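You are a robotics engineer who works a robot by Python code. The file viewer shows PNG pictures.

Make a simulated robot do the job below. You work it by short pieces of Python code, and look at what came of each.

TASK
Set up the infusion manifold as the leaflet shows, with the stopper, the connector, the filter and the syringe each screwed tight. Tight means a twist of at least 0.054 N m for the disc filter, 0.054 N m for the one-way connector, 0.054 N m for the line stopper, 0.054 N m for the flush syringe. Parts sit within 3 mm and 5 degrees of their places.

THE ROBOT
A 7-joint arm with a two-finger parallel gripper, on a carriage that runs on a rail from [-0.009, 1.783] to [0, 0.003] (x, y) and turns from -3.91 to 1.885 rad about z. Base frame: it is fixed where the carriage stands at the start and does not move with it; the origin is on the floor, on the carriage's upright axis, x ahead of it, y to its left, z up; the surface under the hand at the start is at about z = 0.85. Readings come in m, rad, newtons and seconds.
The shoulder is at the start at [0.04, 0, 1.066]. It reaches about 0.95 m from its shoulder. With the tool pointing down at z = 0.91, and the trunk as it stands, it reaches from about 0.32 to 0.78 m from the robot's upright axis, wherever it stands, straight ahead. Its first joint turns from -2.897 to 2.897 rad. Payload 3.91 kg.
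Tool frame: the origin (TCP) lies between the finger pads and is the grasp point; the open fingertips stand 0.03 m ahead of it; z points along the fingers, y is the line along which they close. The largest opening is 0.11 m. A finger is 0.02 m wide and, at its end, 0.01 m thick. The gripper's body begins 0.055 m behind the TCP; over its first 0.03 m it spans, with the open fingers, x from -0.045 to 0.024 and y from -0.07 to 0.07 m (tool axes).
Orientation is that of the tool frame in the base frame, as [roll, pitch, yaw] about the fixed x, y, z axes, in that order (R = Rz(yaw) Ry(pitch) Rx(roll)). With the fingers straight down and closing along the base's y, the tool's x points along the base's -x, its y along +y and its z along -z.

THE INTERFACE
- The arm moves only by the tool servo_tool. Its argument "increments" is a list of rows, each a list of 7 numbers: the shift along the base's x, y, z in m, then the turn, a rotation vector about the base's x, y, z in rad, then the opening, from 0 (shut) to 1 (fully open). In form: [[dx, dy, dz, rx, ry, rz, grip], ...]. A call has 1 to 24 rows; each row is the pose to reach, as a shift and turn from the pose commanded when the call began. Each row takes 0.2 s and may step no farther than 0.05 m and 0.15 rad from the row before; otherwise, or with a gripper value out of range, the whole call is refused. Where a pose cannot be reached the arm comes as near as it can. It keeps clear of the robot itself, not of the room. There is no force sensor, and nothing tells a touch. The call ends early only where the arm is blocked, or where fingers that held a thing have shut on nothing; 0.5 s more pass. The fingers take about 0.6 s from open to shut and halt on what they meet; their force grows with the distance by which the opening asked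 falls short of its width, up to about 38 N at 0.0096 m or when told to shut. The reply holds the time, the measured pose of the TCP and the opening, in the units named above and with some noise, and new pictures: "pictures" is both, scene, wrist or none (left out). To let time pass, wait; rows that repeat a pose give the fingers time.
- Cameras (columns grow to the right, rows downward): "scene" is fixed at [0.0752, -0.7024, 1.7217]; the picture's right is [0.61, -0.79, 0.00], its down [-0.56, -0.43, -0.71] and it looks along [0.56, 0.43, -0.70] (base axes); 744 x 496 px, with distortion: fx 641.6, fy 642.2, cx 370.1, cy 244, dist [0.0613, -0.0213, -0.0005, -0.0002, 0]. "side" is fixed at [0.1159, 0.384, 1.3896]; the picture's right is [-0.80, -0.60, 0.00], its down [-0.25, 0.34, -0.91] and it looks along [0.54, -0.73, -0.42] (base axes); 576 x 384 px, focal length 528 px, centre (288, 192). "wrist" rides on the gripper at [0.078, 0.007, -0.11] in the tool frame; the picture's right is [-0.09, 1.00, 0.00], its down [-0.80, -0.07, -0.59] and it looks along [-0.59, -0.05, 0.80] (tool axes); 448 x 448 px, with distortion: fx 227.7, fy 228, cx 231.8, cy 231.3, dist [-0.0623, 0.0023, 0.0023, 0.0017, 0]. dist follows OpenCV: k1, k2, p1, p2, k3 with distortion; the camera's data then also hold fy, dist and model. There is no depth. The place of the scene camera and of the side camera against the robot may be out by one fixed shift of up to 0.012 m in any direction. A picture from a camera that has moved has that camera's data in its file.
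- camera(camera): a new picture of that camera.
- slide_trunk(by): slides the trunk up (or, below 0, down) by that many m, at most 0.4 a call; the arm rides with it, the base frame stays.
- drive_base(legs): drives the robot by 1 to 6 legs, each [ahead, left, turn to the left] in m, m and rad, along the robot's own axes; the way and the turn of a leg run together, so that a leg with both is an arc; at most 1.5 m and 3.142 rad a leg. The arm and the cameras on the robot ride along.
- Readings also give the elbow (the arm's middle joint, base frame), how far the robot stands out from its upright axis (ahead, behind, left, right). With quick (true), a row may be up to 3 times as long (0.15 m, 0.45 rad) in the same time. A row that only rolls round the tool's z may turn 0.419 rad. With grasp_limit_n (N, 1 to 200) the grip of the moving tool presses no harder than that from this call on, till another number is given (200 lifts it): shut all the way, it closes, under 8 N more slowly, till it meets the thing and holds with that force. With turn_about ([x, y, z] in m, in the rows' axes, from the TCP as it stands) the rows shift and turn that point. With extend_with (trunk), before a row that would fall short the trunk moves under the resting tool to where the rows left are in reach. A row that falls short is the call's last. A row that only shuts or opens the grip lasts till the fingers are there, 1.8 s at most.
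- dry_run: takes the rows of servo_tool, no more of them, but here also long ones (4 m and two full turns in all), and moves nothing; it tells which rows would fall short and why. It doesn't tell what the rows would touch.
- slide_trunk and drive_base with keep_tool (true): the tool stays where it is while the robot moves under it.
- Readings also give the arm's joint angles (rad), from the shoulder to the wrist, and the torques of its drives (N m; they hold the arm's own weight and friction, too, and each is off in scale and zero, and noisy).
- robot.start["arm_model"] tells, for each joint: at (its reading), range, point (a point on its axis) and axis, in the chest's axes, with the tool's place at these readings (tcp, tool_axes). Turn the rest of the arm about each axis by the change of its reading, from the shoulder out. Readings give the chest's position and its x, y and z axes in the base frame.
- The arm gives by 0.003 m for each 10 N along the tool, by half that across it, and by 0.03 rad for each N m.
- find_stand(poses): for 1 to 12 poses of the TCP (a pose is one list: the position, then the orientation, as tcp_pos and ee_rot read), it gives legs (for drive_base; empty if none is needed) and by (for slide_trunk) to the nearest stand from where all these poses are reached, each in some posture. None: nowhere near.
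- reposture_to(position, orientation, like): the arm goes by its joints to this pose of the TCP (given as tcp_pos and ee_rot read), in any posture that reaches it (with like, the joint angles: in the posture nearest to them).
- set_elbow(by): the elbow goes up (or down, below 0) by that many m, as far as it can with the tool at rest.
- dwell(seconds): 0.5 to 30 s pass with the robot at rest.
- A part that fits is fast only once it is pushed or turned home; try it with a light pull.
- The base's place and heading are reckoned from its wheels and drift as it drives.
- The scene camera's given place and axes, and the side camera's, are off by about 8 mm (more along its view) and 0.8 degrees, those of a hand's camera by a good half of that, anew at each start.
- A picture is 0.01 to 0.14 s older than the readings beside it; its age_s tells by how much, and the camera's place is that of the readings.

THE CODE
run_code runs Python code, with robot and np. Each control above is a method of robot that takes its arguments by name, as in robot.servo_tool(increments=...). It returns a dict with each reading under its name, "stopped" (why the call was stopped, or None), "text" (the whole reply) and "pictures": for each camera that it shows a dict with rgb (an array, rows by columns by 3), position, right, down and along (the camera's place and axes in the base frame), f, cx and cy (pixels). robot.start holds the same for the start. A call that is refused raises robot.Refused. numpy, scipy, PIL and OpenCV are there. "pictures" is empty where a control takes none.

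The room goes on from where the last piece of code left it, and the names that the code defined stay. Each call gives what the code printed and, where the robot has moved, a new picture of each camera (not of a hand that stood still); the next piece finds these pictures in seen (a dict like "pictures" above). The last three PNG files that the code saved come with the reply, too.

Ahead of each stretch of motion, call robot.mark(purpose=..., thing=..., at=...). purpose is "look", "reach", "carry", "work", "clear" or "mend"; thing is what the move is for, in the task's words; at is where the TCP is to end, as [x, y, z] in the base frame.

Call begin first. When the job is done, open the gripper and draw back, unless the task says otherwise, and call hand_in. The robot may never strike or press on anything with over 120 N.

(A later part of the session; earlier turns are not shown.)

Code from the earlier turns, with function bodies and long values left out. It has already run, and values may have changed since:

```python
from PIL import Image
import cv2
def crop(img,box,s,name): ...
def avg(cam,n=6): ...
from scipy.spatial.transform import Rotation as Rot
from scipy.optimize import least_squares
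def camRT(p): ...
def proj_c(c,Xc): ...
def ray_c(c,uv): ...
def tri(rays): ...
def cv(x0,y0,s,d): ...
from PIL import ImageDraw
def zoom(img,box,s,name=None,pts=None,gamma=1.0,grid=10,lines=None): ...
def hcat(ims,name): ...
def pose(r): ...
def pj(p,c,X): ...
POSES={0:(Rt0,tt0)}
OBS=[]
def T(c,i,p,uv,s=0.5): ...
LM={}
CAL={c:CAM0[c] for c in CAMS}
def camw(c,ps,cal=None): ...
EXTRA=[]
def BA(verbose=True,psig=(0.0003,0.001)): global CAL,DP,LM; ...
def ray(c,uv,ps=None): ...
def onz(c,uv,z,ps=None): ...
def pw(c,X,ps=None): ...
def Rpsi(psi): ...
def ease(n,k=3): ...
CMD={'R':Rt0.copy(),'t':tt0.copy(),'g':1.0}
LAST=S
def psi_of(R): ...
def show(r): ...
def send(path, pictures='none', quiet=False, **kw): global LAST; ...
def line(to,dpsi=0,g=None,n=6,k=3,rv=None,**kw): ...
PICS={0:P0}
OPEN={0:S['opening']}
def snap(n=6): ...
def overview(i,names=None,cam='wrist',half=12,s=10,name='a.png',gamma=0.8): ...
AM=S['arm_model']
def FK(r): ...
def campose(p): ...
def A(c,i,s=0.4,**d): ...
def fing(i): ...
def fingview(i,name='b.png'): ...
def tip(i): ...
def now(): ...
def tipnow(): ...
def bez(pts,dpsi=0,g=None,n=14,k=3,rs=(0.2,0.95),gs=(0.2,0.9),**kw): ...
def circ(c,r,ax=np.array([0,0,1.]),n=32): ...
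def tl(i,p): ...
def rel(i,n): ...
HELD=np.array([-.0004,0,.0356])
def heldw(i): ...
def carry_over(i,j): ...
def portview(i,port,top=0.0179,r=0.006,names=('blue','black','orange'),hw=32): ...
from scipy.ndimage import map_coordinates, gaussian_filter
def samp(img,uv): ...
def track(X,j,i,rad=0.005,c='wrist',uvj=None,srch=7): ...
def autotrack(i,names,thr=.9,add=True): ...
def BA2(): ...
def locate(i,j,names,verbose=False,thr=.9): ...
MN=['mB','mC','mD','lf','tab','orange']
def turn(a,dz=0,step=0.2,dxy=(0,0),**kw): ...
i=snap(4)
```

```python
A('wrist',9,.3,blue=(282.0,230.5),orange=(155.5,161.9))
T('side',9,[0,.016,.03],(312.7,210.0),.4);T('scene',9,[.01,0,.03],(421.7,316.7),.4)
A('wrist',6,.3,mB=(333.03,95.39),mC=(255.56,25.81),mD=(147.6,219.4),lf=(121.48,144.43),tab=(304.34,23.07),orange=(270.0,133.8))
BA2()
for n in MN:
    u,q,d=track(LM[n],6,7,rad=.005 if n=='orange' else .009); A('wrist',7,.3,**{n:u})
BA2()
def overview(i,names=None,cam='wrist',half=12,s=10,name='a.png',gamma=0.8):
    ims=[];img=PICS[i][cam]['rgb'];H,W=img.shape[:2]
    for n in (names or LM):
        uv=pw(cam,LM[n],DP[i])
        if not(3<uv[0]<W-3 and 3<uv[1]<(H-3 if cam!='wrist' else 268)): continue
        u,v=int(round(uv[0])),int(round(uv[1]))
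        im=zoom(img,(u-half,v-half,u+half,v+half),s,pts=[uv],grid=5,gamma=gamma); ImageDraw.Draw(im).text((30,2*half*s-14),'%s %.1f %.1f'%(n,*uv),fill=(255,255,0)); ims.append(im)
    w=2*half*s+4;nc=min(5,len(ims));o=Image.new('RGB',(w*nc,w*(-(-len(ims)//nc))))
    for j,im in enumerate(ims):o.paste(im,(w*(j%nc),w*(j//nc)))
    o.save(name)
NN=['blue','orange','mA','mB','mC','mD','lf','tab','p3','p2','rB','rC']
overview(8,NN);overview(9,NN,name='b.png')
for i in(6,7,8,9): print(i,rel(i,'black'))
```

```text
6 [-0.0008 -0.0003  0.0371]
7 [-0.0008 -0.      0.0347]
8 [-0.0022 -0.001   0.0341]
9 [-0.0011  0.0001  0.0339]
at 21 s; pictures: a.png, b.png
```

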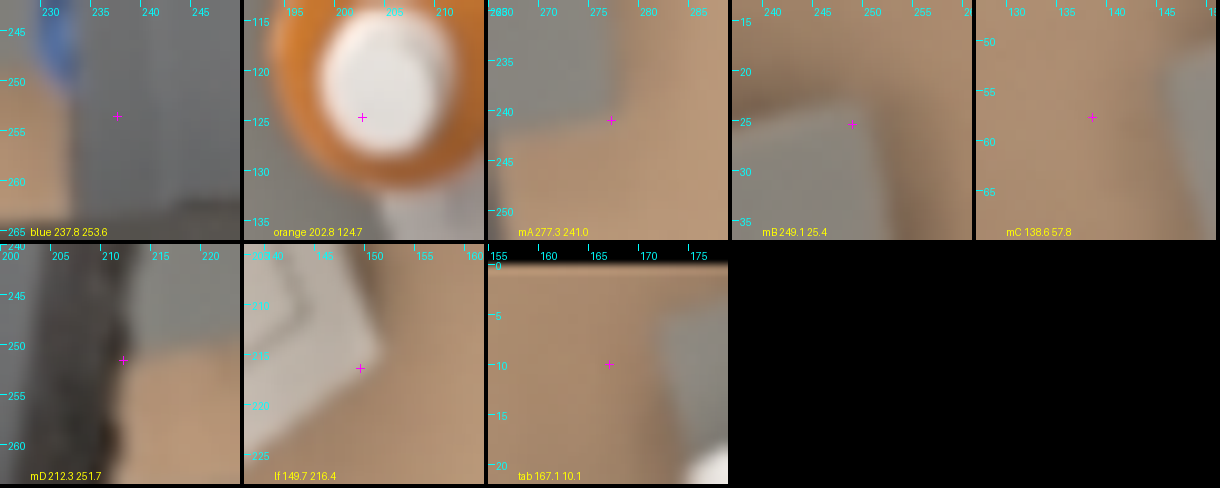

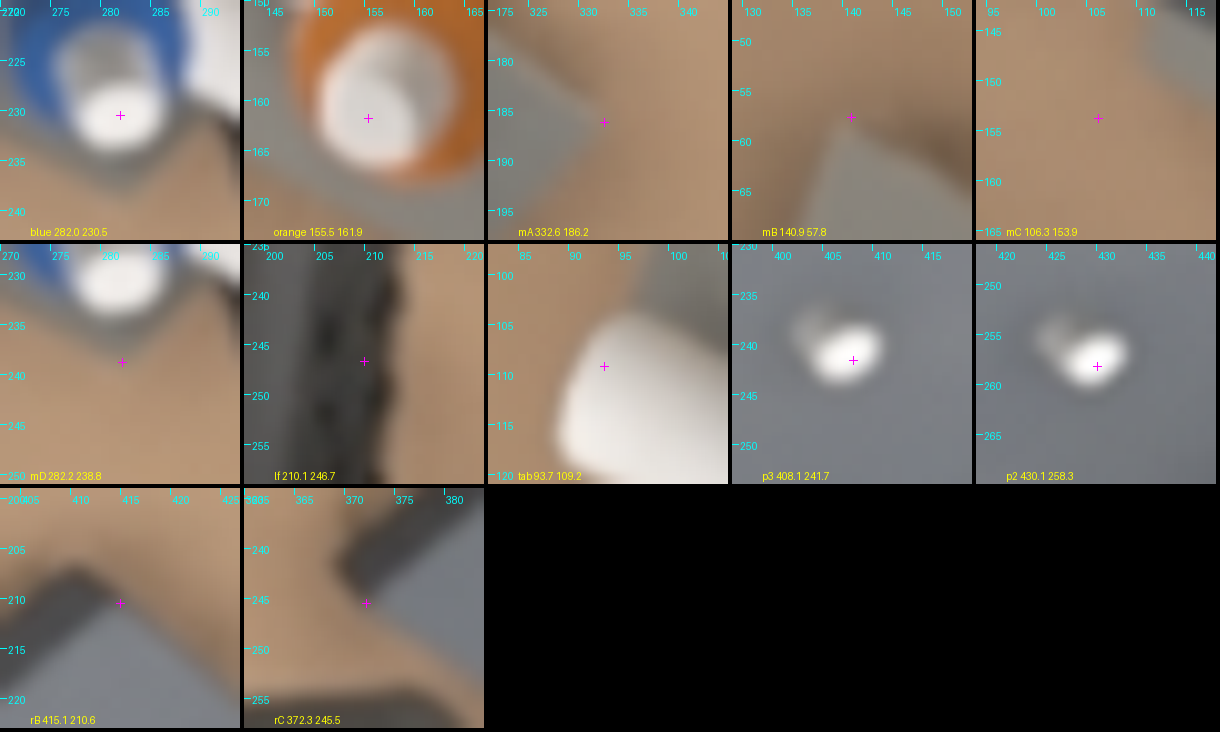

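```python
EXTRA.append(lambda L:np.array([L['mC'][2]-L['mB'][2],L['mD'][2]-L['mB'][2]])/0.0003)
A('wrist',8,.3,orange=(204.3,122.4));A('wrist',8,.5,mA=(278.3,240.6),mB=(250.4,23.3),mC=(145.3,52.4),lf=(151.7,214.5),tab=(171.6,5.2))
A('wrist',9,.5,mA=(332.6,186.0),mB=(140.2,58.0),mD=(282.2,238.9),rB=(414.6,210.4),rC=(372.0,245.6));A('wrist',9,.3,p3=(407.4,241.0),p2=(430.0,257.6))
BA2()
for i in(5,6,7,8,9): print(i,rel(i,'black'),DP[i][1],DP[i][0][:,2])
for n in ['blue','black','orange','green','filt','syr','red','mB','lf','rA']: print(n,LM[n])
print(CAL['wrist'][1], rel(3,'red'))
hcat([zoom(PICS[j]['wrist']['rgb'],(208,170,242,225),10,grid=5,gamma=.7) for j in (6,7,8,9)],'a.png')
hcat([zoom(PICS[j]['side']['rgb'],(298,188,326,222),12,grid=5,gamma=.7) for j in (6,7,8,9)],'b.png')
```

```text
5 [0.0017 0.0005 0.0391] [ 0.6331 -0.3699  0.9579] [ 0.0037 -0.0021 -1.    ]
6 [-0.0008 -0.0004  0.037 ] [ 0.634  -0.3723  0.9557] [ 0.0032 -0.0028 -1.    ]
7 [-0.0008 -0.0001  0.0346] [ 0.6342 -0.3724  0.9534] [ 0.0025  0.0023 -1.    ]
8 [-0.001 -0.     0.034] [ 0.6336 -0.3728  0.9528] [ 0.0033  0.0049 -1.    ]
9 [-0.0011  0.0001  0.0338] [ 0.6331 -0.3723  0.9526] [-0.001  -0.0006 -1.    ]
blue [ 0.6335 -0.3201  0.9188]
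black [ 0.6339 -0.3716  0.9188]
orange [ 0.6343 -0.423   0.9188]
green [0.7334 0.0149 0.8839]
filt [ 0.4932 -0.1845  0.878 ]
syr [ 0.5824 -0.0359  1.0041]
red [ 0.669  -0.0095  0.8681]
mB [ 0.5955 -0.4695  0.8566]
lf [ 0.7231 -0.3365  0.8568]
rA [0.5619 0.0293 0.8584]
[ 0.0751  0.011  -0.1071] [-0.0004 -0.      0.0179]
at 21 s; pictures: a.png, b.png
```

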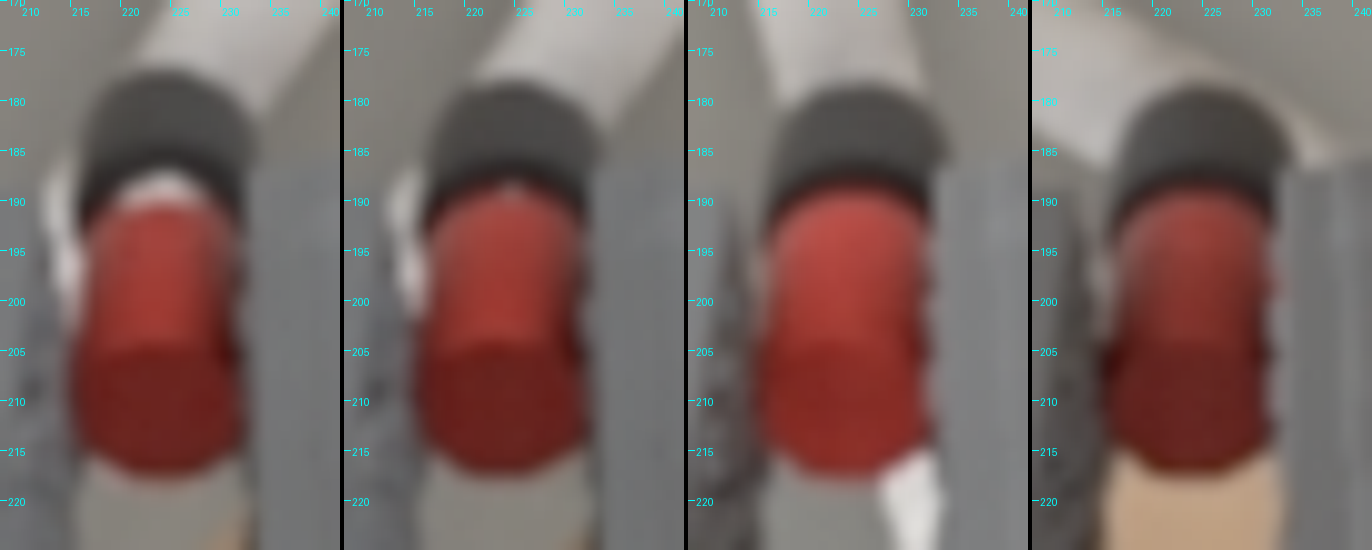

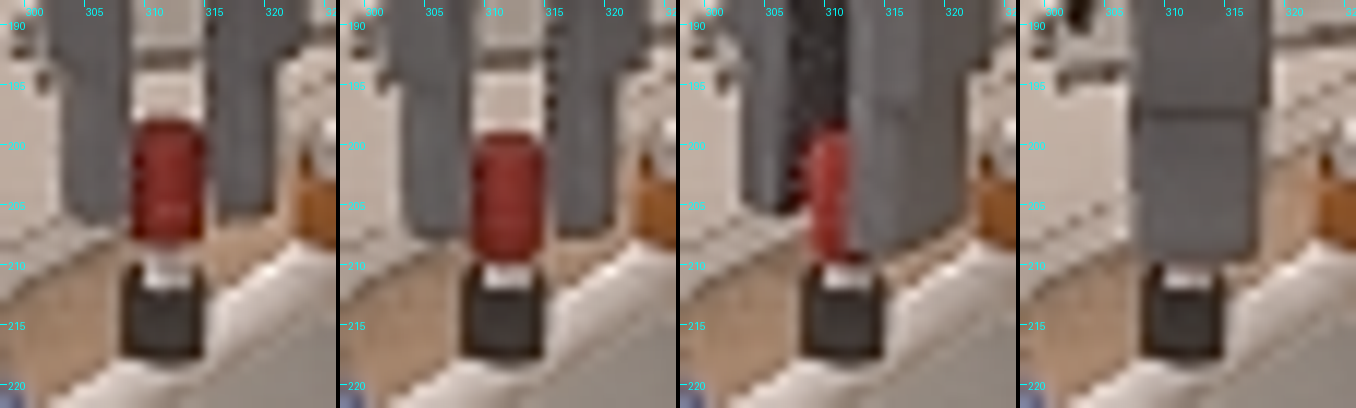

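```python
def guess(i,j,port):
    R=POSES[i][0]; DP[i]=(R,LM[port]-R@rel(j,port))
def visible(i,n):
    u=pw('wrist',LM[n],DP[i])
    if not(10<u[0]<438 and 10<u[1]<250-(u[0]-224)*.055): return False
    h=OPEN[i]/2;R,t=DP[i]
    for sy in(-1,1):
        F=np.array([[sx*0.011,sy*o,z] for sx in(-1,1) for o,z in((0,.036),(h+0.01,.03),(h+.017,.01),(h+.017,-.04),(0,-.04))])@R.T+t
        H=cv2.convexHull(pw('wrist',F,DP[i]).astype(np.float32))
        if cv2.pointPolygonTest(H,(float(u[0]),float(u[1])),True)>-5: return False
    return True
def locate2(i,j,names,port=None,verbose=False,thr=.93,srch=3):
    if port: guess(i,j,port)
    else: carry_over(i,j)
    R0,t0=POSES[i][0],DP[i][1];ob=[]
    for n in names:
        if not(visible(i,n) and visible(j,n)): continue
        u,q,d=track(LM[n],j,i,rad=.0045 if n in('orange','black','blue','p1','p2','p3') else .008,srch=srch)
        if verbose: print('  ',n,u,'q %.3f'%q,d)
        if q>thr: ob.append((n,u))
    def ps(x): return Rot.from_rotvec(x[:3]).as_matrix()@R0,t0+x[3:]
    if ob:
        s=least_squares(lambda x:np.r_[np.concatenate([(pw('wrist',LM[n],ps(x))-u)/.25 for n,u in ob]),x[:3]/.003,x[3:]/.002],np.zeros(6),x_scale=.001,loss='soft_l1')
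        DP[i]=ps(s.x)
        print('locate',i,len(ob),'corr',s.x,'rms %.2f'%(np.sqrt(np.mean(s.fun[:-6]**2))*.25))
    return ob
for _ in range(2):
    turn(0.6)
    i=snap(4); locate2(i,i-1,NN+['p1','rA','rD'],'black',True); print(rel(i,'black'))
hcat([zoom(PICS[j]['wrist']['rgb'],(208,170,242,225),10,grid=5,gamma=.7) for j in (7,9,10,11)],'a.png')
hcat([zoom(PICS[j]['side']['rgb'],(298,188,326,222),12,grid=5,gamma=.7) for j in (7,9,10,11)],'b.png')
overview(11,NN+['p1','rA','rD','filt','syr','green'],name='c.png')
```

```text
t 21.5 tcp [ 0.6293 -0.373   0.952 ] psi 0.052 tilt [-0.005  -0.0007] open 0.0121 j [0.496, 1.04, -0.169, 0.836, 0.148, 1.281, -0.677] tq [0.33, -24.72, -1.4, -7.82, 0.37, -1.0, -0.12] stop None
snap 10 [ 0.6331 -0.3718  0.9532] psi 0.0512 tilt [-0.0047 -0.0007] vs reading [0.0038 0.0012 0.0012]
   blue [298.6698 196.72  ] q 0.959 [0.1834 0.125 ]
   orange [152.7421 202.7381] q 0.925 [0.2472 0.4524]
   mA [342.3525 119.515 ] q 0.942 [0.3454 0.9768]
   mB [109.574  130.0345] q 0.974 [-0.5657  0.7321]
   mC [135.6205 208.3537] q 0.799 [0.9588 0.7542]
   mD [323.5867 201.0619] q 0.630 [-0.743   0.6725]
   tab [ 95.9144 186.2913] q 0.962 [-11.2504   3.4227]
locate 10 4 corr [ 0.001   0.0101  0.0004  0.0006  0.0002 -0.0016] rms 3.74
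[-0.0008 -0.0001  0.0322]
t 22.4 tcp [ 0.6295 -0.3726  0.9517] psi -0.546 tilt [-0.0019  0.0065] open 0.0121 j [0.447, 1.051, -0.302, 0.834, 0.276, 1.293, -0.134] tq [2.17, -25.46, -3.34, -8.04, -0.19, -1.34, -0.11] stop None
snap 11 [ 0.6338 -0.3728  0.9518] psi -0.5434 tilt [-0.0031  0.0058] vs reading [ 0.0043 -0.0002  0.0001]
   blue [291.087  156.1682] q 0.941 [ 0.7381 -0.208 ]
   mA [302.2884  49.5301] q 0.971 [-0.3745  0.9011]
   mB [124.2939 194.4322] q 0.973 [ 0.2047 -0.0351]
   mD [342.9217 140.5328] q 0.890 [-0.0811  2.213 ]
   tab [146.496  235.1506] q 0.682 [-1.8761  0.1187]
locate 11 3 corr [ 0.0057 -0.0008  0.0014 -0.0005 -0.0005  0.0008] rms 0.17
[-0.001   0.0004  0.033 ]
at 22 s; pictures: scene, wrist, side, a.png, b.png, c.png
```

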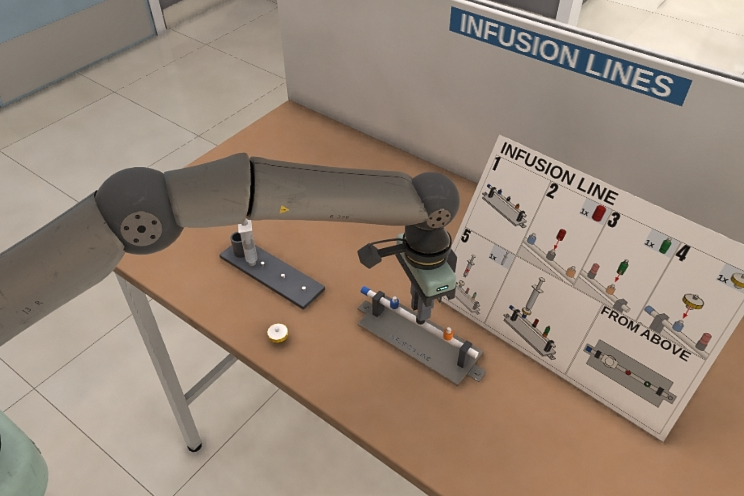

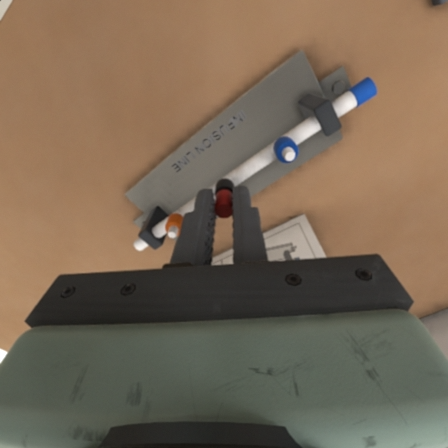

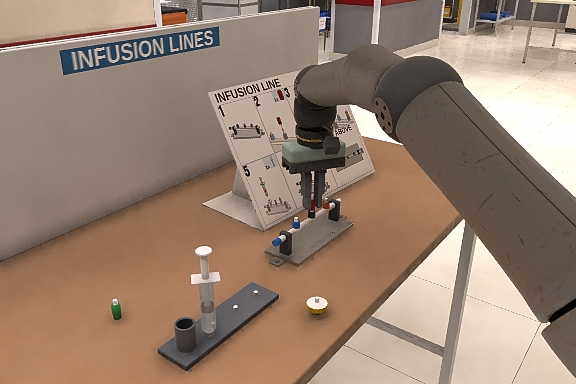

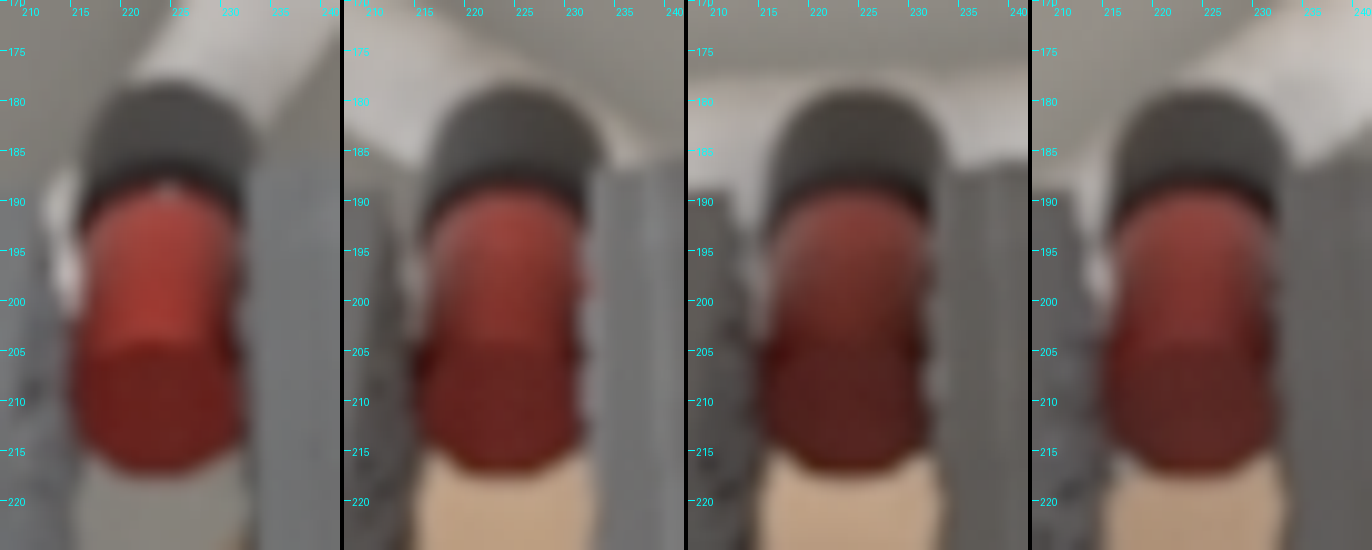

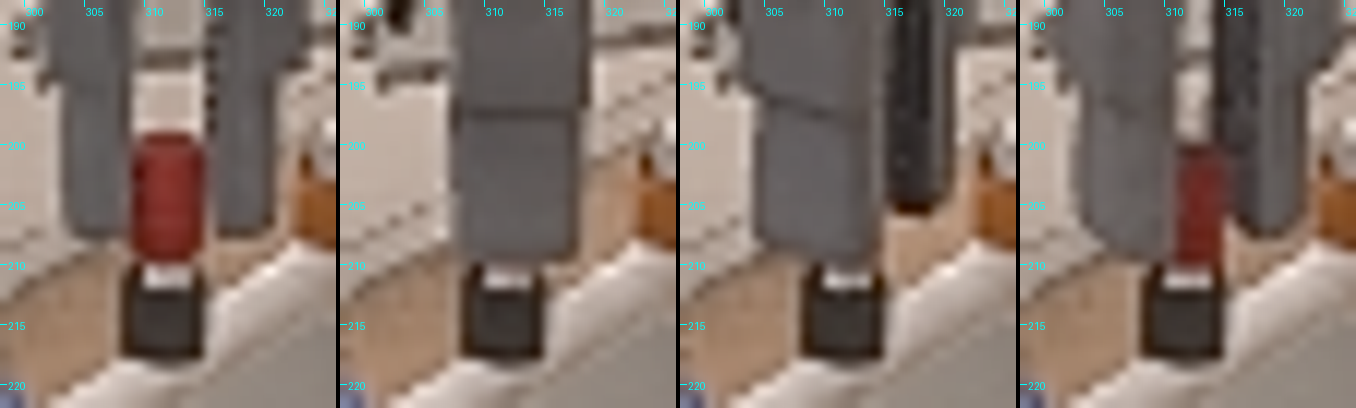

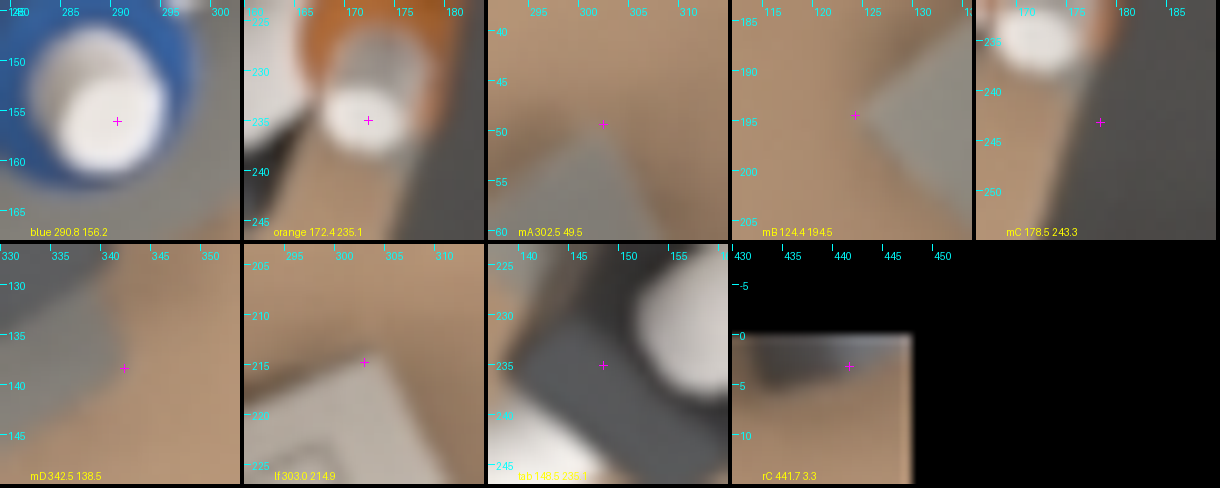

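```python
def jac(r,ptool=np.array([0,0,.035])):
    q=np.array(r['joint angles'])-np.array(AM['at'])
    R=np.eye(3);t=np.zeros(3);ax=[];pt=[]
    for j in range(7):
        a=np.array(AM['axis'][j]);a=a/np.linalg.norm(a);p=np.array(AM['point'][j])
        ax.append(R@a);pt.append(R@p+t)
        Q=Rot.from_rotvec(a*q[j]).as_matrix(); t=R@(p-Q@p)+t;R=R@Q
    X=R@(np.array(AM['tcp'])+np.array(AM['tool_axes']).T@ptool)+t
    return np.array([np.r_[np.cross(a,X-p),a] for a,p in zip(ax,pt)])
def side_force(r):
    J=jac(r,HELD);tq=np.array(r['joint torques'])
    idx=[0,4,5];w=np.array([1/.3,1/.06,1/.08])
    return np.linalg.lstsq(J[idx,:2]*w[:,None],(tq[idx]-[.75,.1,-.03])*w,rcond=None)[0]
print(side_force(LAST))
def screw(a,lead=0.0004,gain=0.00022):
    F=side_force(LAST);d=-gain*F
    if np.linalg.norm(F)<1.2: d=d*0
    r=turn(a,dz=-lead*a,dxy=tuple(np.clip(d,-.0012,.0012)),quiet=True)
    print('psi %.2f'%psi_of(pose(r)[0]),'z',r['tcp_pos'][2],'cmdz %.4f'%CMD['t'][2],'j7',r['joint angles'][6],'tq',r['joint torques'],'F',side_force(r).round(1),'open',r['opening'])
    return r
for _ in range(2):
    r=screw(0.58)
    if r['joint torques'][6]>-0.06: break
i=snap(4)
hcat([zoom(PICS[j]['wrist']['rgb'],(208,170,242,225),10,grid=5,gamma=.7) for j in (7,11,i)],'a.png')
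hcat([zoom(PICS[j]['side']['rgb'],(298,188,326,222),12,grid=5,gamma=.7) for j in (7,11,i)],'b.png')
```

```text
[ 3.4268 -4.4346]
psi -1.13 z 0.9515 cmdz 0.9497 j7 0.412 tq [1.66, -26.5, -3.95, -6.28, -0.5, -0.14, -0.17] F [-1.2 -1.9] open 0.0121
psi -1.71 z 0.9512 cmdz 0.9494 j7 0.96 tq [1.68, -25.35, -4.25, -5.17, -0.34, 0.79, -0.12] F [-3.8  0.9] open 0.012
snap 12 [ 0.6324 -0.3715  0.9516] psi -1.7112 tilt [ 0.0073 -0.0031] vs reading [-0.0001  0.001   0.0004]
at 25 s; pictures: scene, wrist, side, a.png, b.png
```

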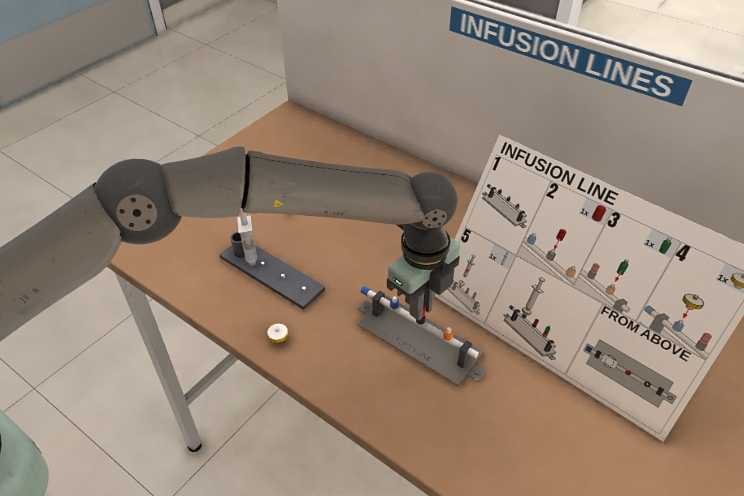

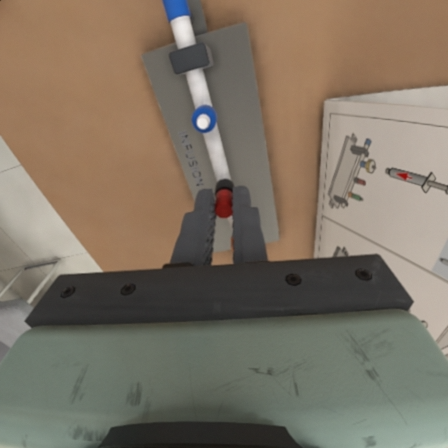

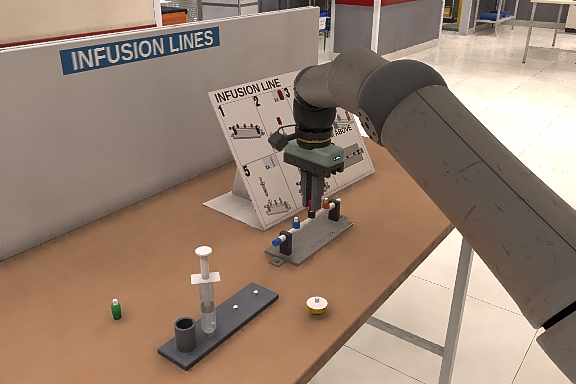

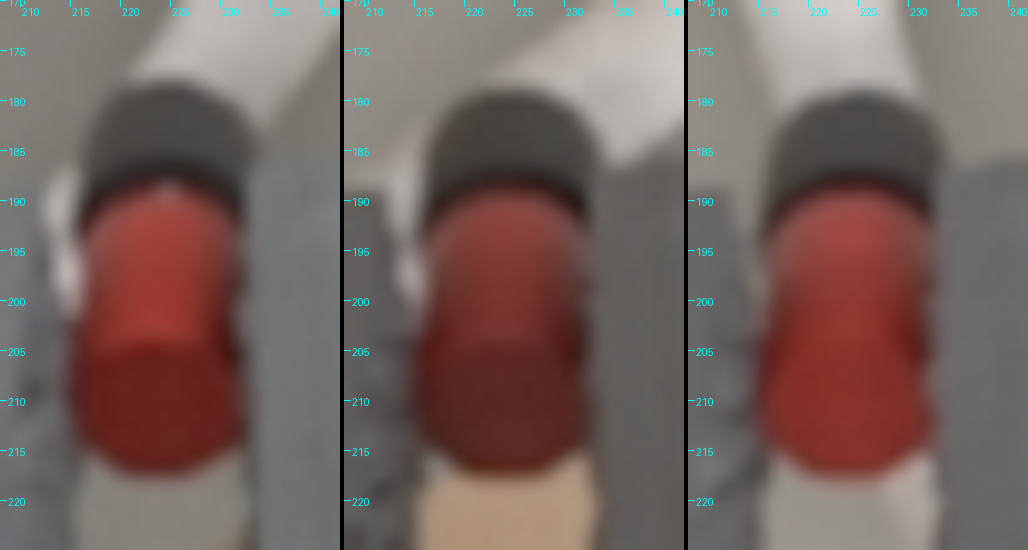

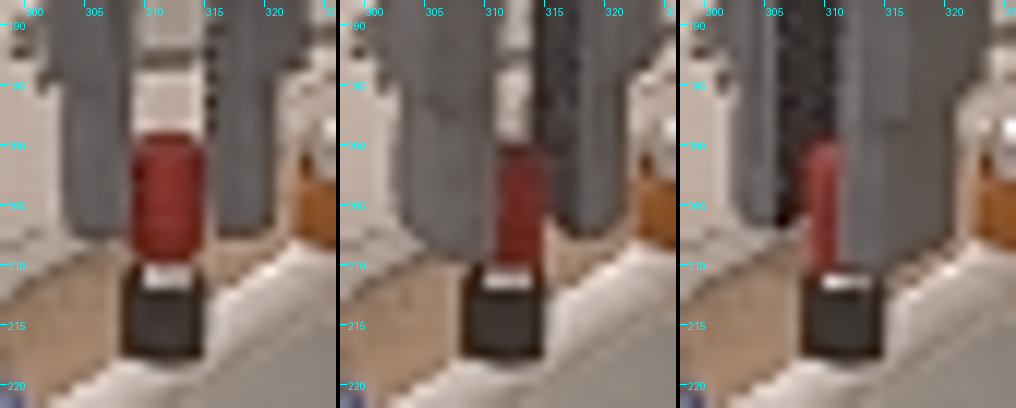

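```python
for _ in range(3):
    r=screw(0.435,gain=0.00012)
    if r['joint torques'][6]>-0.04: break
i=snap(4)
hcat([zoom(PICS[j]['wrist']['rgb'],(208,170,242,225),10,grid=5,gamma=.7) for j in (7,12,i)],'a.png')
hcat([zoom(PICS[j]['scene']['rgb'],(405,295,437,329),12,grid=5,gamma=.7) for j in (9,12,i)],'b.png')
```

```text
psi -2.14 z 0.9517 cmdz 0.9493 j7 1.372 tq [1.09, -27.43, -4.25, -6.3, -0.11, -0.07, -0.08] F [-0.5 -0.7] open 0.012
psi -2.58 z 0.9514 cmdz 0.9491 j7 1.785 tq [1.06, -25.2, -4.48, -4.12, -0.5, 1.51, -0.17] F [-6.3  2.9] open 0.012
psi -3.01 z 0.9512 cmdz 0.9489 j7 2.203 tq [0.46, -26.5, -4.11, -5.7, 0.2, 0.72, -0.15] F [-1.9  2.4] open 0.012
snap 13 [ 0.6335 -0.3718  0.95  ] psi -3.0152 tilt [ 0.0022 -0.0005] vs reading [ 0.0006  0.0014 -0.0012]
at 27 s; pictures: scene, wrist, side, a.png, b.png
```

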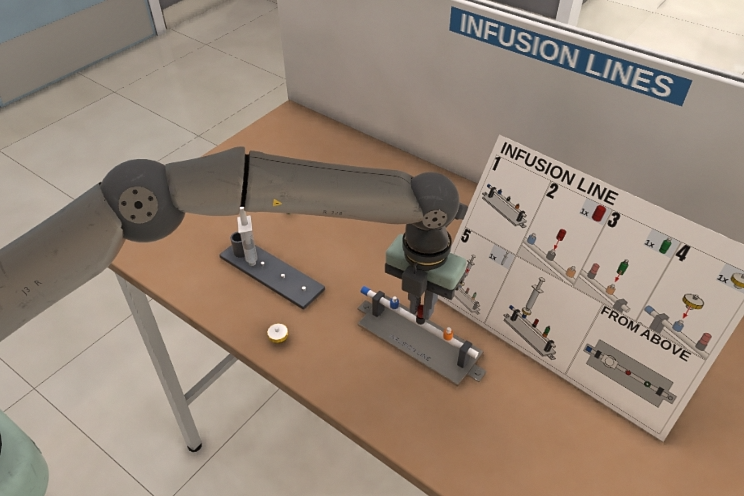

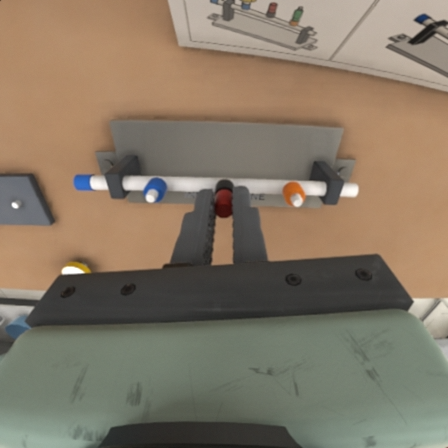

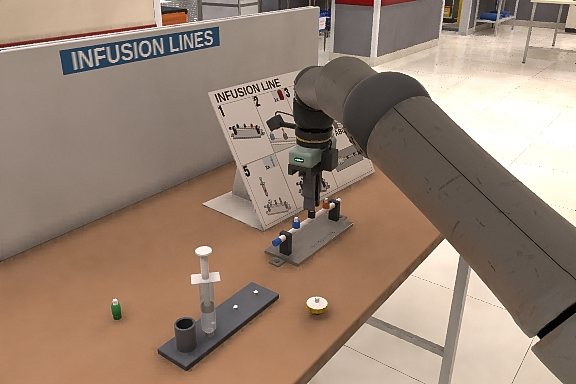

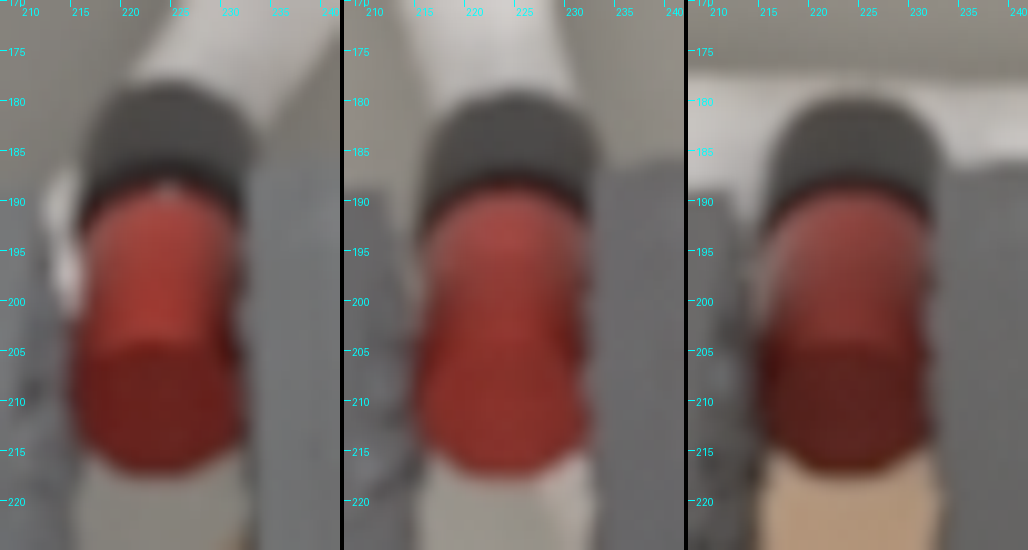

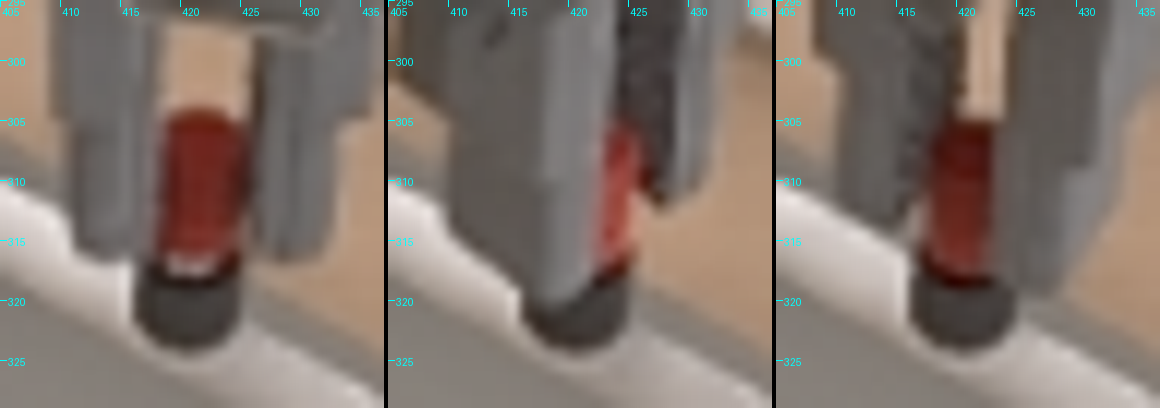

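```python
for i in (10,11,12,13): guess(i,9,'black'); DP[i]=(DP[i][0],DP[i][1]-[0,0,.0004*(i-9)])
N2=['blue','orange','mA','mB','mC','mD','lf','p3','rB','rC']
overview(10,N2,name='a.png');overview(12,N2,name='b.png');overview(13,N2,name='c.png')
```

```text
at 27 s; pictures: a.png, b.png, c.png
```

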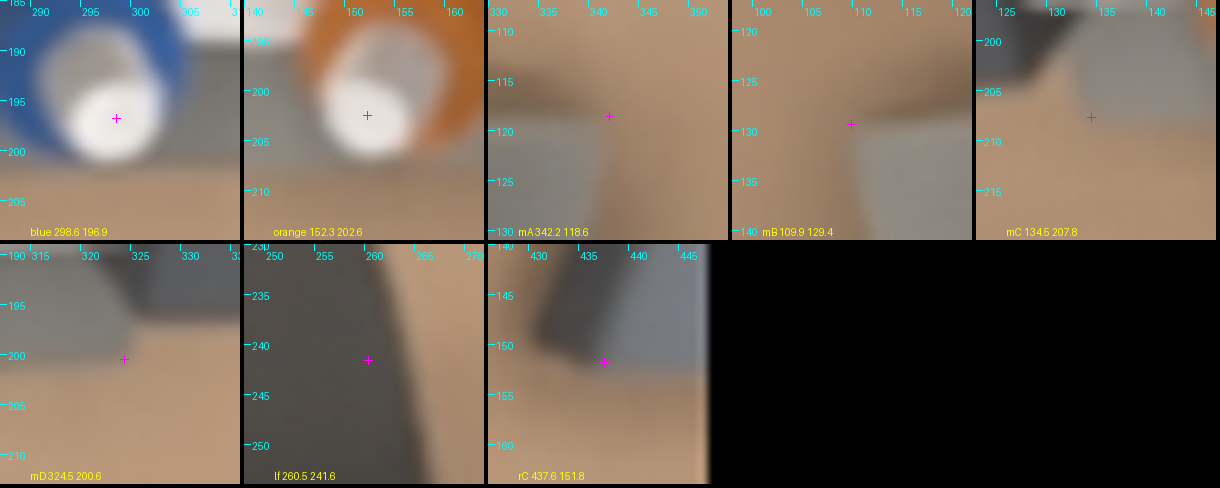

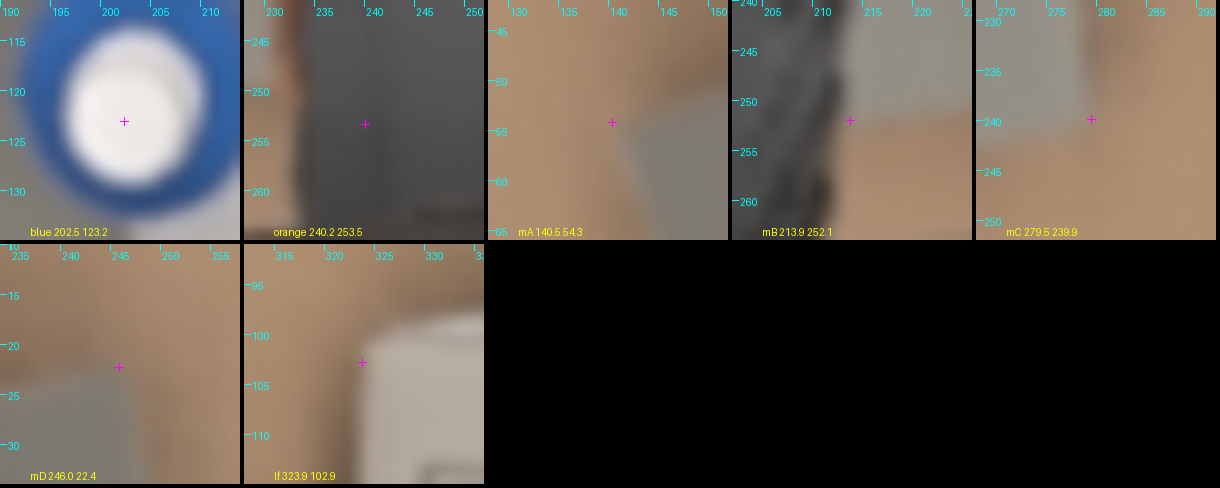

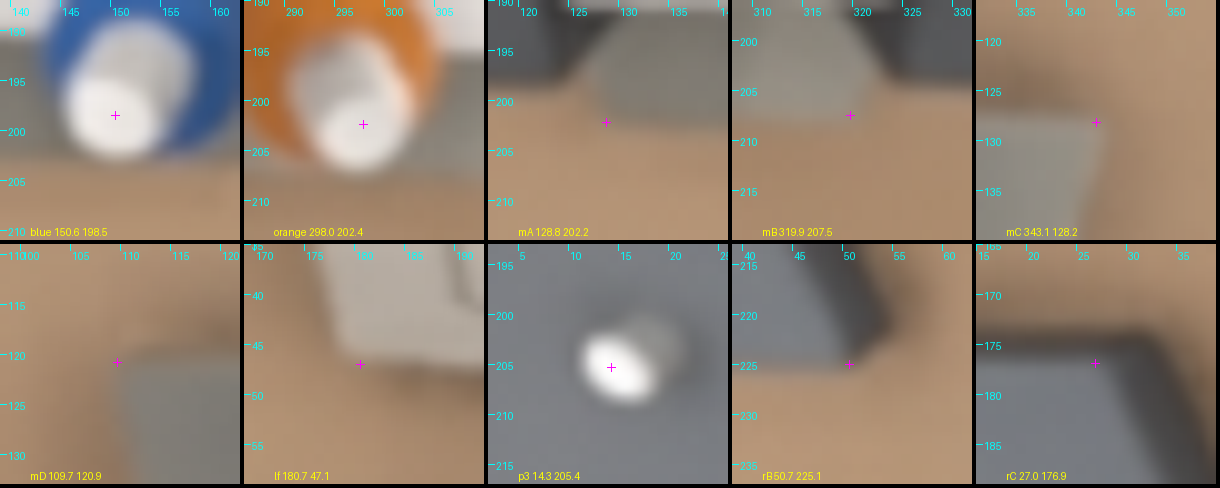

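```python
OBS[:]=[o for o in OBS if not(isinstance(o[2],str) and o[2]=='lf' and o[1]==8)]
A('wrist',10,.3,blue=(298.7,197.0),orange=(152.3,202.8));A('wrist',10,.5,mA=(342.2,118.6),mB=(109.8,130.0),mC=(134.6,208.3),mD=(324.6,201.0),rC=(437.0,152.6))
A('wrist',11,.3,blue=(290.2,156.3),orange=(171.7,235.0));A('wrist',11,.5,mA=(302.4,49.3),mB=(124.3,194.4),mD=(342.9,139.6))
A('wrist',12,.3,blue=(202.2,123.4));A('wrist',12,.5,mA=(141.0,53.9),mC=(279.6,240.8),mD=(246.0,22.2))
A('wrist',13,.3,blue=(150.3,198.8),orange=(298.0,202.9),p3=(15.0,205.4));A('wrist',13,.5,mA=(128.7,202.4),mB=(320.5,208.3),mC=(343.8,127.8),mD=(109.5,120.7),rB=(51.2,225.8),rC=(27.7,176.4))
BA2()
for i in range(6,14): print(i,'%.2f'%psi_of(DP[i][0]),rel(i,'black')*1000,DP[i][1],DP[i][0][:,2])
for n in ['blue','black','orange','green','filt','syr','red','mB','rA']: print(n,LM[n])
print(CAL['wrist'][1], rel(3,'red'))
```

```text
6 2.25 [-0.7727 -0.2684 37.0974] [ 0.6338 -0.3725  0.9561] [ 0.0034 -0.0031 -1.    ]
7 2.25 [-0.7941  0.002  34.7266] [ 0.6341 -0.3725  0.9537] [ 0.0028  0.002  -1.    ]
8 1.45 [-0.9836 -0.0236 33.9504] [ 0.6334 -0.373   0.9529] [ 0.0034  0.0052 -1.    ]
9 0.65 [-0.9999  0.0638 33.7299] [ 0.6329 -0.3725  0.9527] [ 0.0001 -0.0002 -1.    ]
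10 0.05 [-1.0925  0.082  33.134 ] [ 0.6327 -0.372   0.9521] [-0.0053  0.0001 -1.    ]
11 -0.54 [-0.8531 -0.1235 32.5908] [ 0.6331 -0.3715  0.9516] [-0.0047  0.007  -1.    ]
12 -1.71 [-0.9998 -0.0693 31.9971] [ 0.6336 -0.3708  0.951 ] [ 0.0068 -0.0027 -1.    ]
13 -3.02 [-0.9255 -0.0419 31.4966] [ 0.6345 -0.3718  0.9505] [ 0.0028  0.002  -1.    ]
blue [ 0.6333 -0.3203  0.919 ]
black [ 0.6337 -0.3718  0.919 ]
orange [ 0.6341 -0.4232  0.919 ]
green [0.7334 0.0146 0.8838]
filt [ 0.4931 -0.1848  0.878 ]
syr [ 0.5824 -0.0361  1.0041]
red [ 0.669  -0.0099  0.8681]
mB [ 0.5952 -0.4699  0.8566]
rA [0.562  0.029  0.8584]
[ 0.0748  0.0112 -0.1074] [-0.0004 -0.      0.0179]
at 27 s; pictures: none, as the robot has not moved
```

```python
N3=['blue','orange','mA','mB','mC','mD','p3','rB','rC']
for _ in range(2):
    r=turn(0.34,step=.12)
    i=snap(6); locate2(i,i-1,N3,'black',True,srch=2); print(rel(i,'black')*1000)
hcat([zoom(PICS[j]['wrist']['rgb'],(208,170,242,225),10,grid=5,gamma=.7) for j in (12,13,14,15)],'a.png')
print(LAST['text'])
```

```text
t 28.4 tcp [ 0.633  -0.3735  0.951 ] psi 2.928 tilt [ 0.0018 -0.001 ] open 0.012 j [0.281, 1.138, -0.771, 0.838, 0.703, 1.367, 2.517] tq [0.82, -24.92, -4.71, -5.13, -0.01, 0.15, -0.12] stop None
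snap 14 [ 0.6345 -0.3725  0.9513] psi 2.9286 tilt [0.0013 0.0021] vs reading [0.0015 0.001  0.0003]
   blue [158.4572 219.9751] q 0.982 [0.2783 0.5038]
   orange [299.2471 179.6169] q 0.977 [ 0.3714 -0.3063]
   mA [153.0959 227.6849] q 0.762 [1.2401 0.604 ]
   mB [330.6295 176.6837] q 0.944 [-6.8176  0.1599]
   mC [331.8543  85.7255] q 0.975 [-0.1318  0.0533]
   mD [111.1623 161.2155] q 0.986 [-0.1374  0.217 ]
   p3 [ 64.0684 256.5626] q 0.990 [0.4746 0.2124]
   rC [ 65.9733 230.3055] q 0.988 [0.5549 0.6114]
locate 14 7 corr [-0.0009  0.0004 -0.0018  0.0002  0.0001  0.0001] rms 1.83
[-1.1345  0.0836 31.6242]
t 29.3 tcp [ 0.6326 -0.3736  0.9509] psi 2.590 tilt [ 0.0039 -0.0031] open 0.012 j [0.264, 1.143, -0.813, 0.853, 0.744, 1.365, 2.836] tq [0.73, -26.05, -4.53, -5.33, 0.16, 0.7, -0.11] stop None
snap 15 [ 0.6336 -0.3726  0.9494] psi 2.5908 tilt [ 0.0055 -0.0011] vs reading [ 0.001   0.001  -0.0015]
   orange [290.5994 156.393 ] q 0.949 [ 0.2282 -0.4272]
   mB [340.3607 135.6838] q 0.889 [-3.6181 -3.0467]
   mC [301.429   48.5847] q 0.987 [-0.7748 -0.3543]
   mD [125.2439 196.0247] q 0.986 [0.0935 0.2586]
locate 15 3 corr [-0.0024  0.0012 -0.003   0.0001  0.0002  0.0002] rms 0.15
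[-1.0703  0.229  31.792 ]
time: 29.3
tcp_pos: [0.6326, -0.3736, 0.9509]
ee_rot: [3.141, -0.005, -0.552]
opening: 0.012
joint angles: [0.264, 1.143, -0.813, 0.853, 0.744, 1.365, 2.836]
joint torques: [0.73, -26.05, -4.53, -5.33, 0.16, 0.7, -0.11]
elbow: [0.3758, -0.1166, 1.1992]
joints allow a turn about the tool's z of: [0.175, -6.283]
trunk travel left (down, up): [-0.511, 0.079]
robot x, y, heading: [-0.0011, 0.0032, 0.002]
stands out: [0.721, 0.209, 1.994, 0.444]
chest position: [0.0001, 0.0001, 1.0659]
chest axes: [[1.0, 0.0, -0.0001], [0.0, 1.0, 0.0002], [0.0001, -0.0002, 1.0]]
at 29 s; pictures: scene, wrist, side, a.png
```

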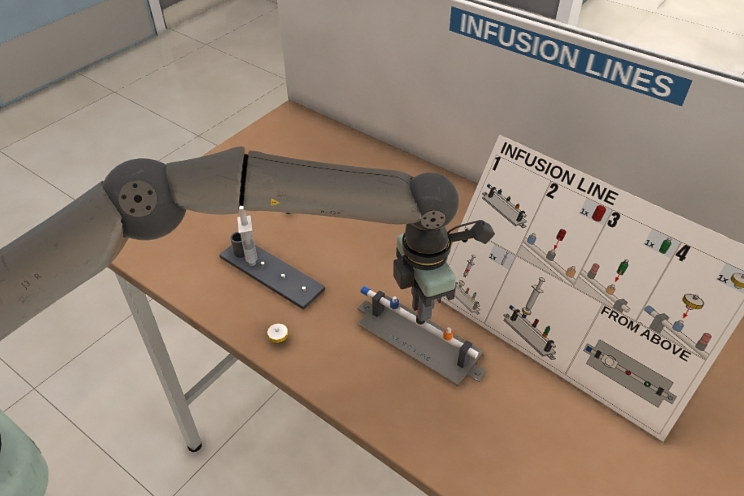

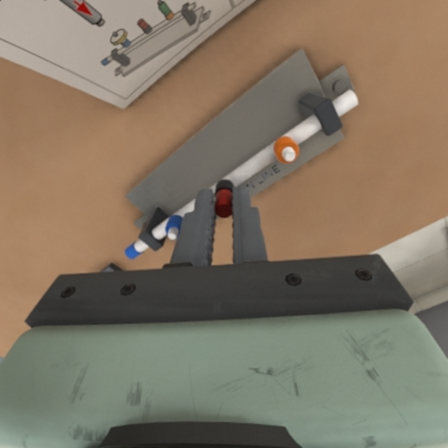

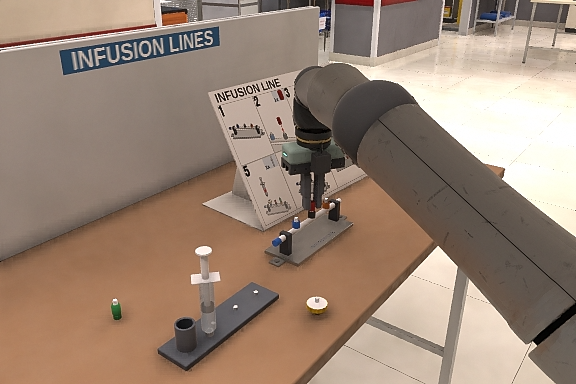

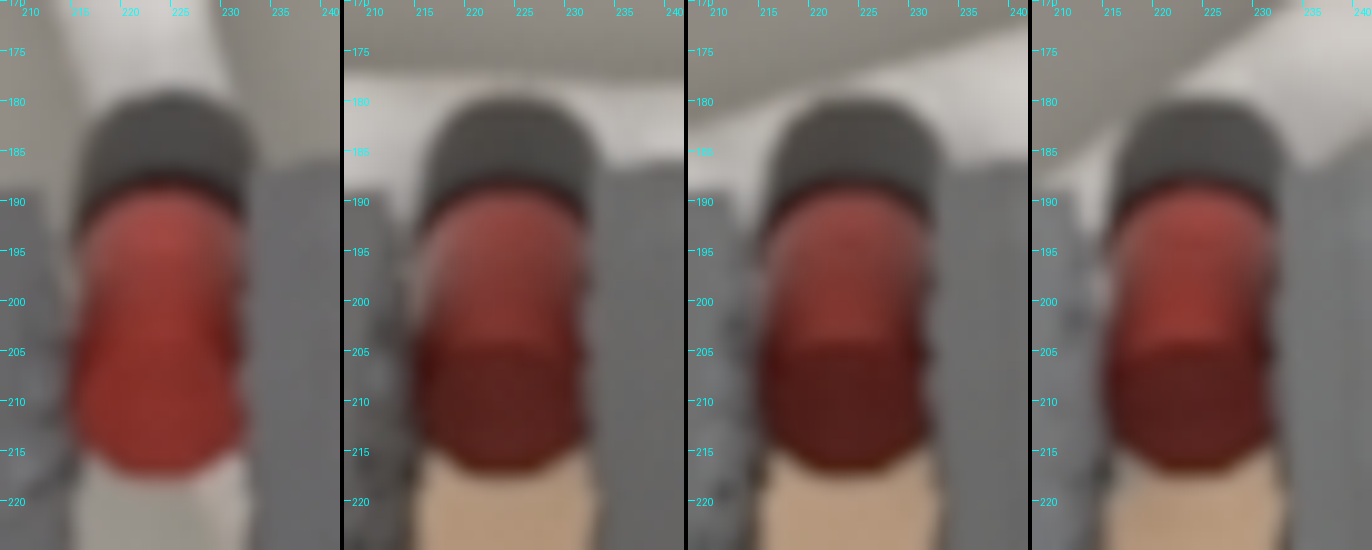

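```python
def dense(i,j,sym=False,ctr='black',verbose=True):
    # photometric alignment of picture i to picture j over the plate's edges and the tube/posts
    c=LM[ctr];Q=np.diag([-1.,-1,1]) if sym else np.eye(3)
    ey=LM['blue']-LM['orange'];ey[2]=0;ey/=np.linalg.norm(ey);ex=np.cross(ey,[0,0,1])
    pat=[]
    g=np.linspace(-1,1,15);G=np.array([[a,b,0] for a in g for b in g if a*a+b*b<=1])
    for n in('mA','mB','mC','mD'): pat.append(LM[n]+G*.008)
    for s in(-1,1):
        for yy in(.085,.068,.03): pat.append(c+ey*s*yy+[0,0,(-.014 if yy>.08 else -.023)]+G*(.012 if yy>.08 else .007))
    gi=gaussian_filter(PICS[i]['wrist']['rgb'],(.5,.5,0));gj=gaussian_filter(PICS[j]['wrist']['rgb'],(.5,.5,0))
    use=[]
    for P in pat:
        LM['_']=P.mean(0);a=visible(i,'_');LM['_']=(P.mean(0)-c)@Q+c;b=visible(j,'_')
        if a and b: use.append(P)
    del LM['_']
    def nrm(B): B=B-B.mean(0);return B/np.linalg.norm(B)
    Ts=[nrm(samp(gj,pw('wrist',(P-c)@Q+c,DP[j]))) for P in use]
    R0,t0=DP[i]
    def ps(x): return Rot.from_rotvec(x[:3]).as_matrix()@R0,t0+x[3:]
    s=least_squares(lambda x:np.r_[np.concatenate([(nrm(samp(gi,pw('wrist',P,ps(x))))-Tm).ravel()*30 for P,Tm in zip(use,Ts)]),x[:3]/.003,x[3:]/.002],np.zeros(6),x_scale=.001,diff_step=None)
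    R,t=ps(s.x); print(i,j,len(use),'rel',(c-t)@R*1000,'ref',rel(j,ctr)*1000,'cost',s.cost)
dense(15,11,True);dense(13,10,True);dense(12,8,True);dense(14,13);dense(15,14);dense(15,7);dense(11,7,True)
hcat([zoom(PICS[j]['side']['rgb'],(298,188,326,222),12,grid=5,gamma=.7) for j in (6,7,11,15)],'b.png')
zoom(PICS[1]['scene']['rgb'],(520,225,720,365),7,'a.png')
for j in range(4,16):
    im=PICS[j]['wrist']['rgb'];v=np.arange(213,223,.05);pr=np.mean([samp(im,np.stack([v*0+u,v],-1))[:,1] for u in(222.5,223.5,224.5)],0)
    print(j,'%.2f'%v[np.argmax(pr>(pr[:20].mean()+pr[-20:].mean())/2)],end='; ')
```

```text
15 11 8 rel [-0.1719 -1.549  30.1716] ref [-0.8531 -0.1235 32.5908] cost 955.7409414019639
13 10 10 rel [ 0.2963 -0.866  31.2324] ref [-1.0925  0.082  33.134 ] cost 1193.0127797549874
12 8 6 rel [-0.0793  0.8184 31.7545] ref [-0.9836 -0.0236 33.9504] cost 618.0059781757986
14 13 9 rel [-0.6885  0.0509 31.2019] ref [-0.9255 -0.0419 31.4966] cost 738.0641770074299
15 14 8 rel [-0.4655 -0.469  30.3356] ref [-1.1345  0.0836 31.6242] cost 718.0028882529415
15 7 6 rel [-0.5574 -0.3107 31.1531] ref [-0.7941  0.002  34.7266] cost 158.1101494115798
11 7 6 rel [-0.9576 -0.0599 29.7155] ref [-0.7941  0.002  34.7266] cost 870.639270754685
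4 218.10; 5 218.10; 6 218.10; 7 217.95; 8 218.05; 9 217.95; 10 218.00; 11 218.05; 12 218.05; 13 218.00; 14 217.95; 15 217.90;
at 29 s; pictures: b.png, a.png
```

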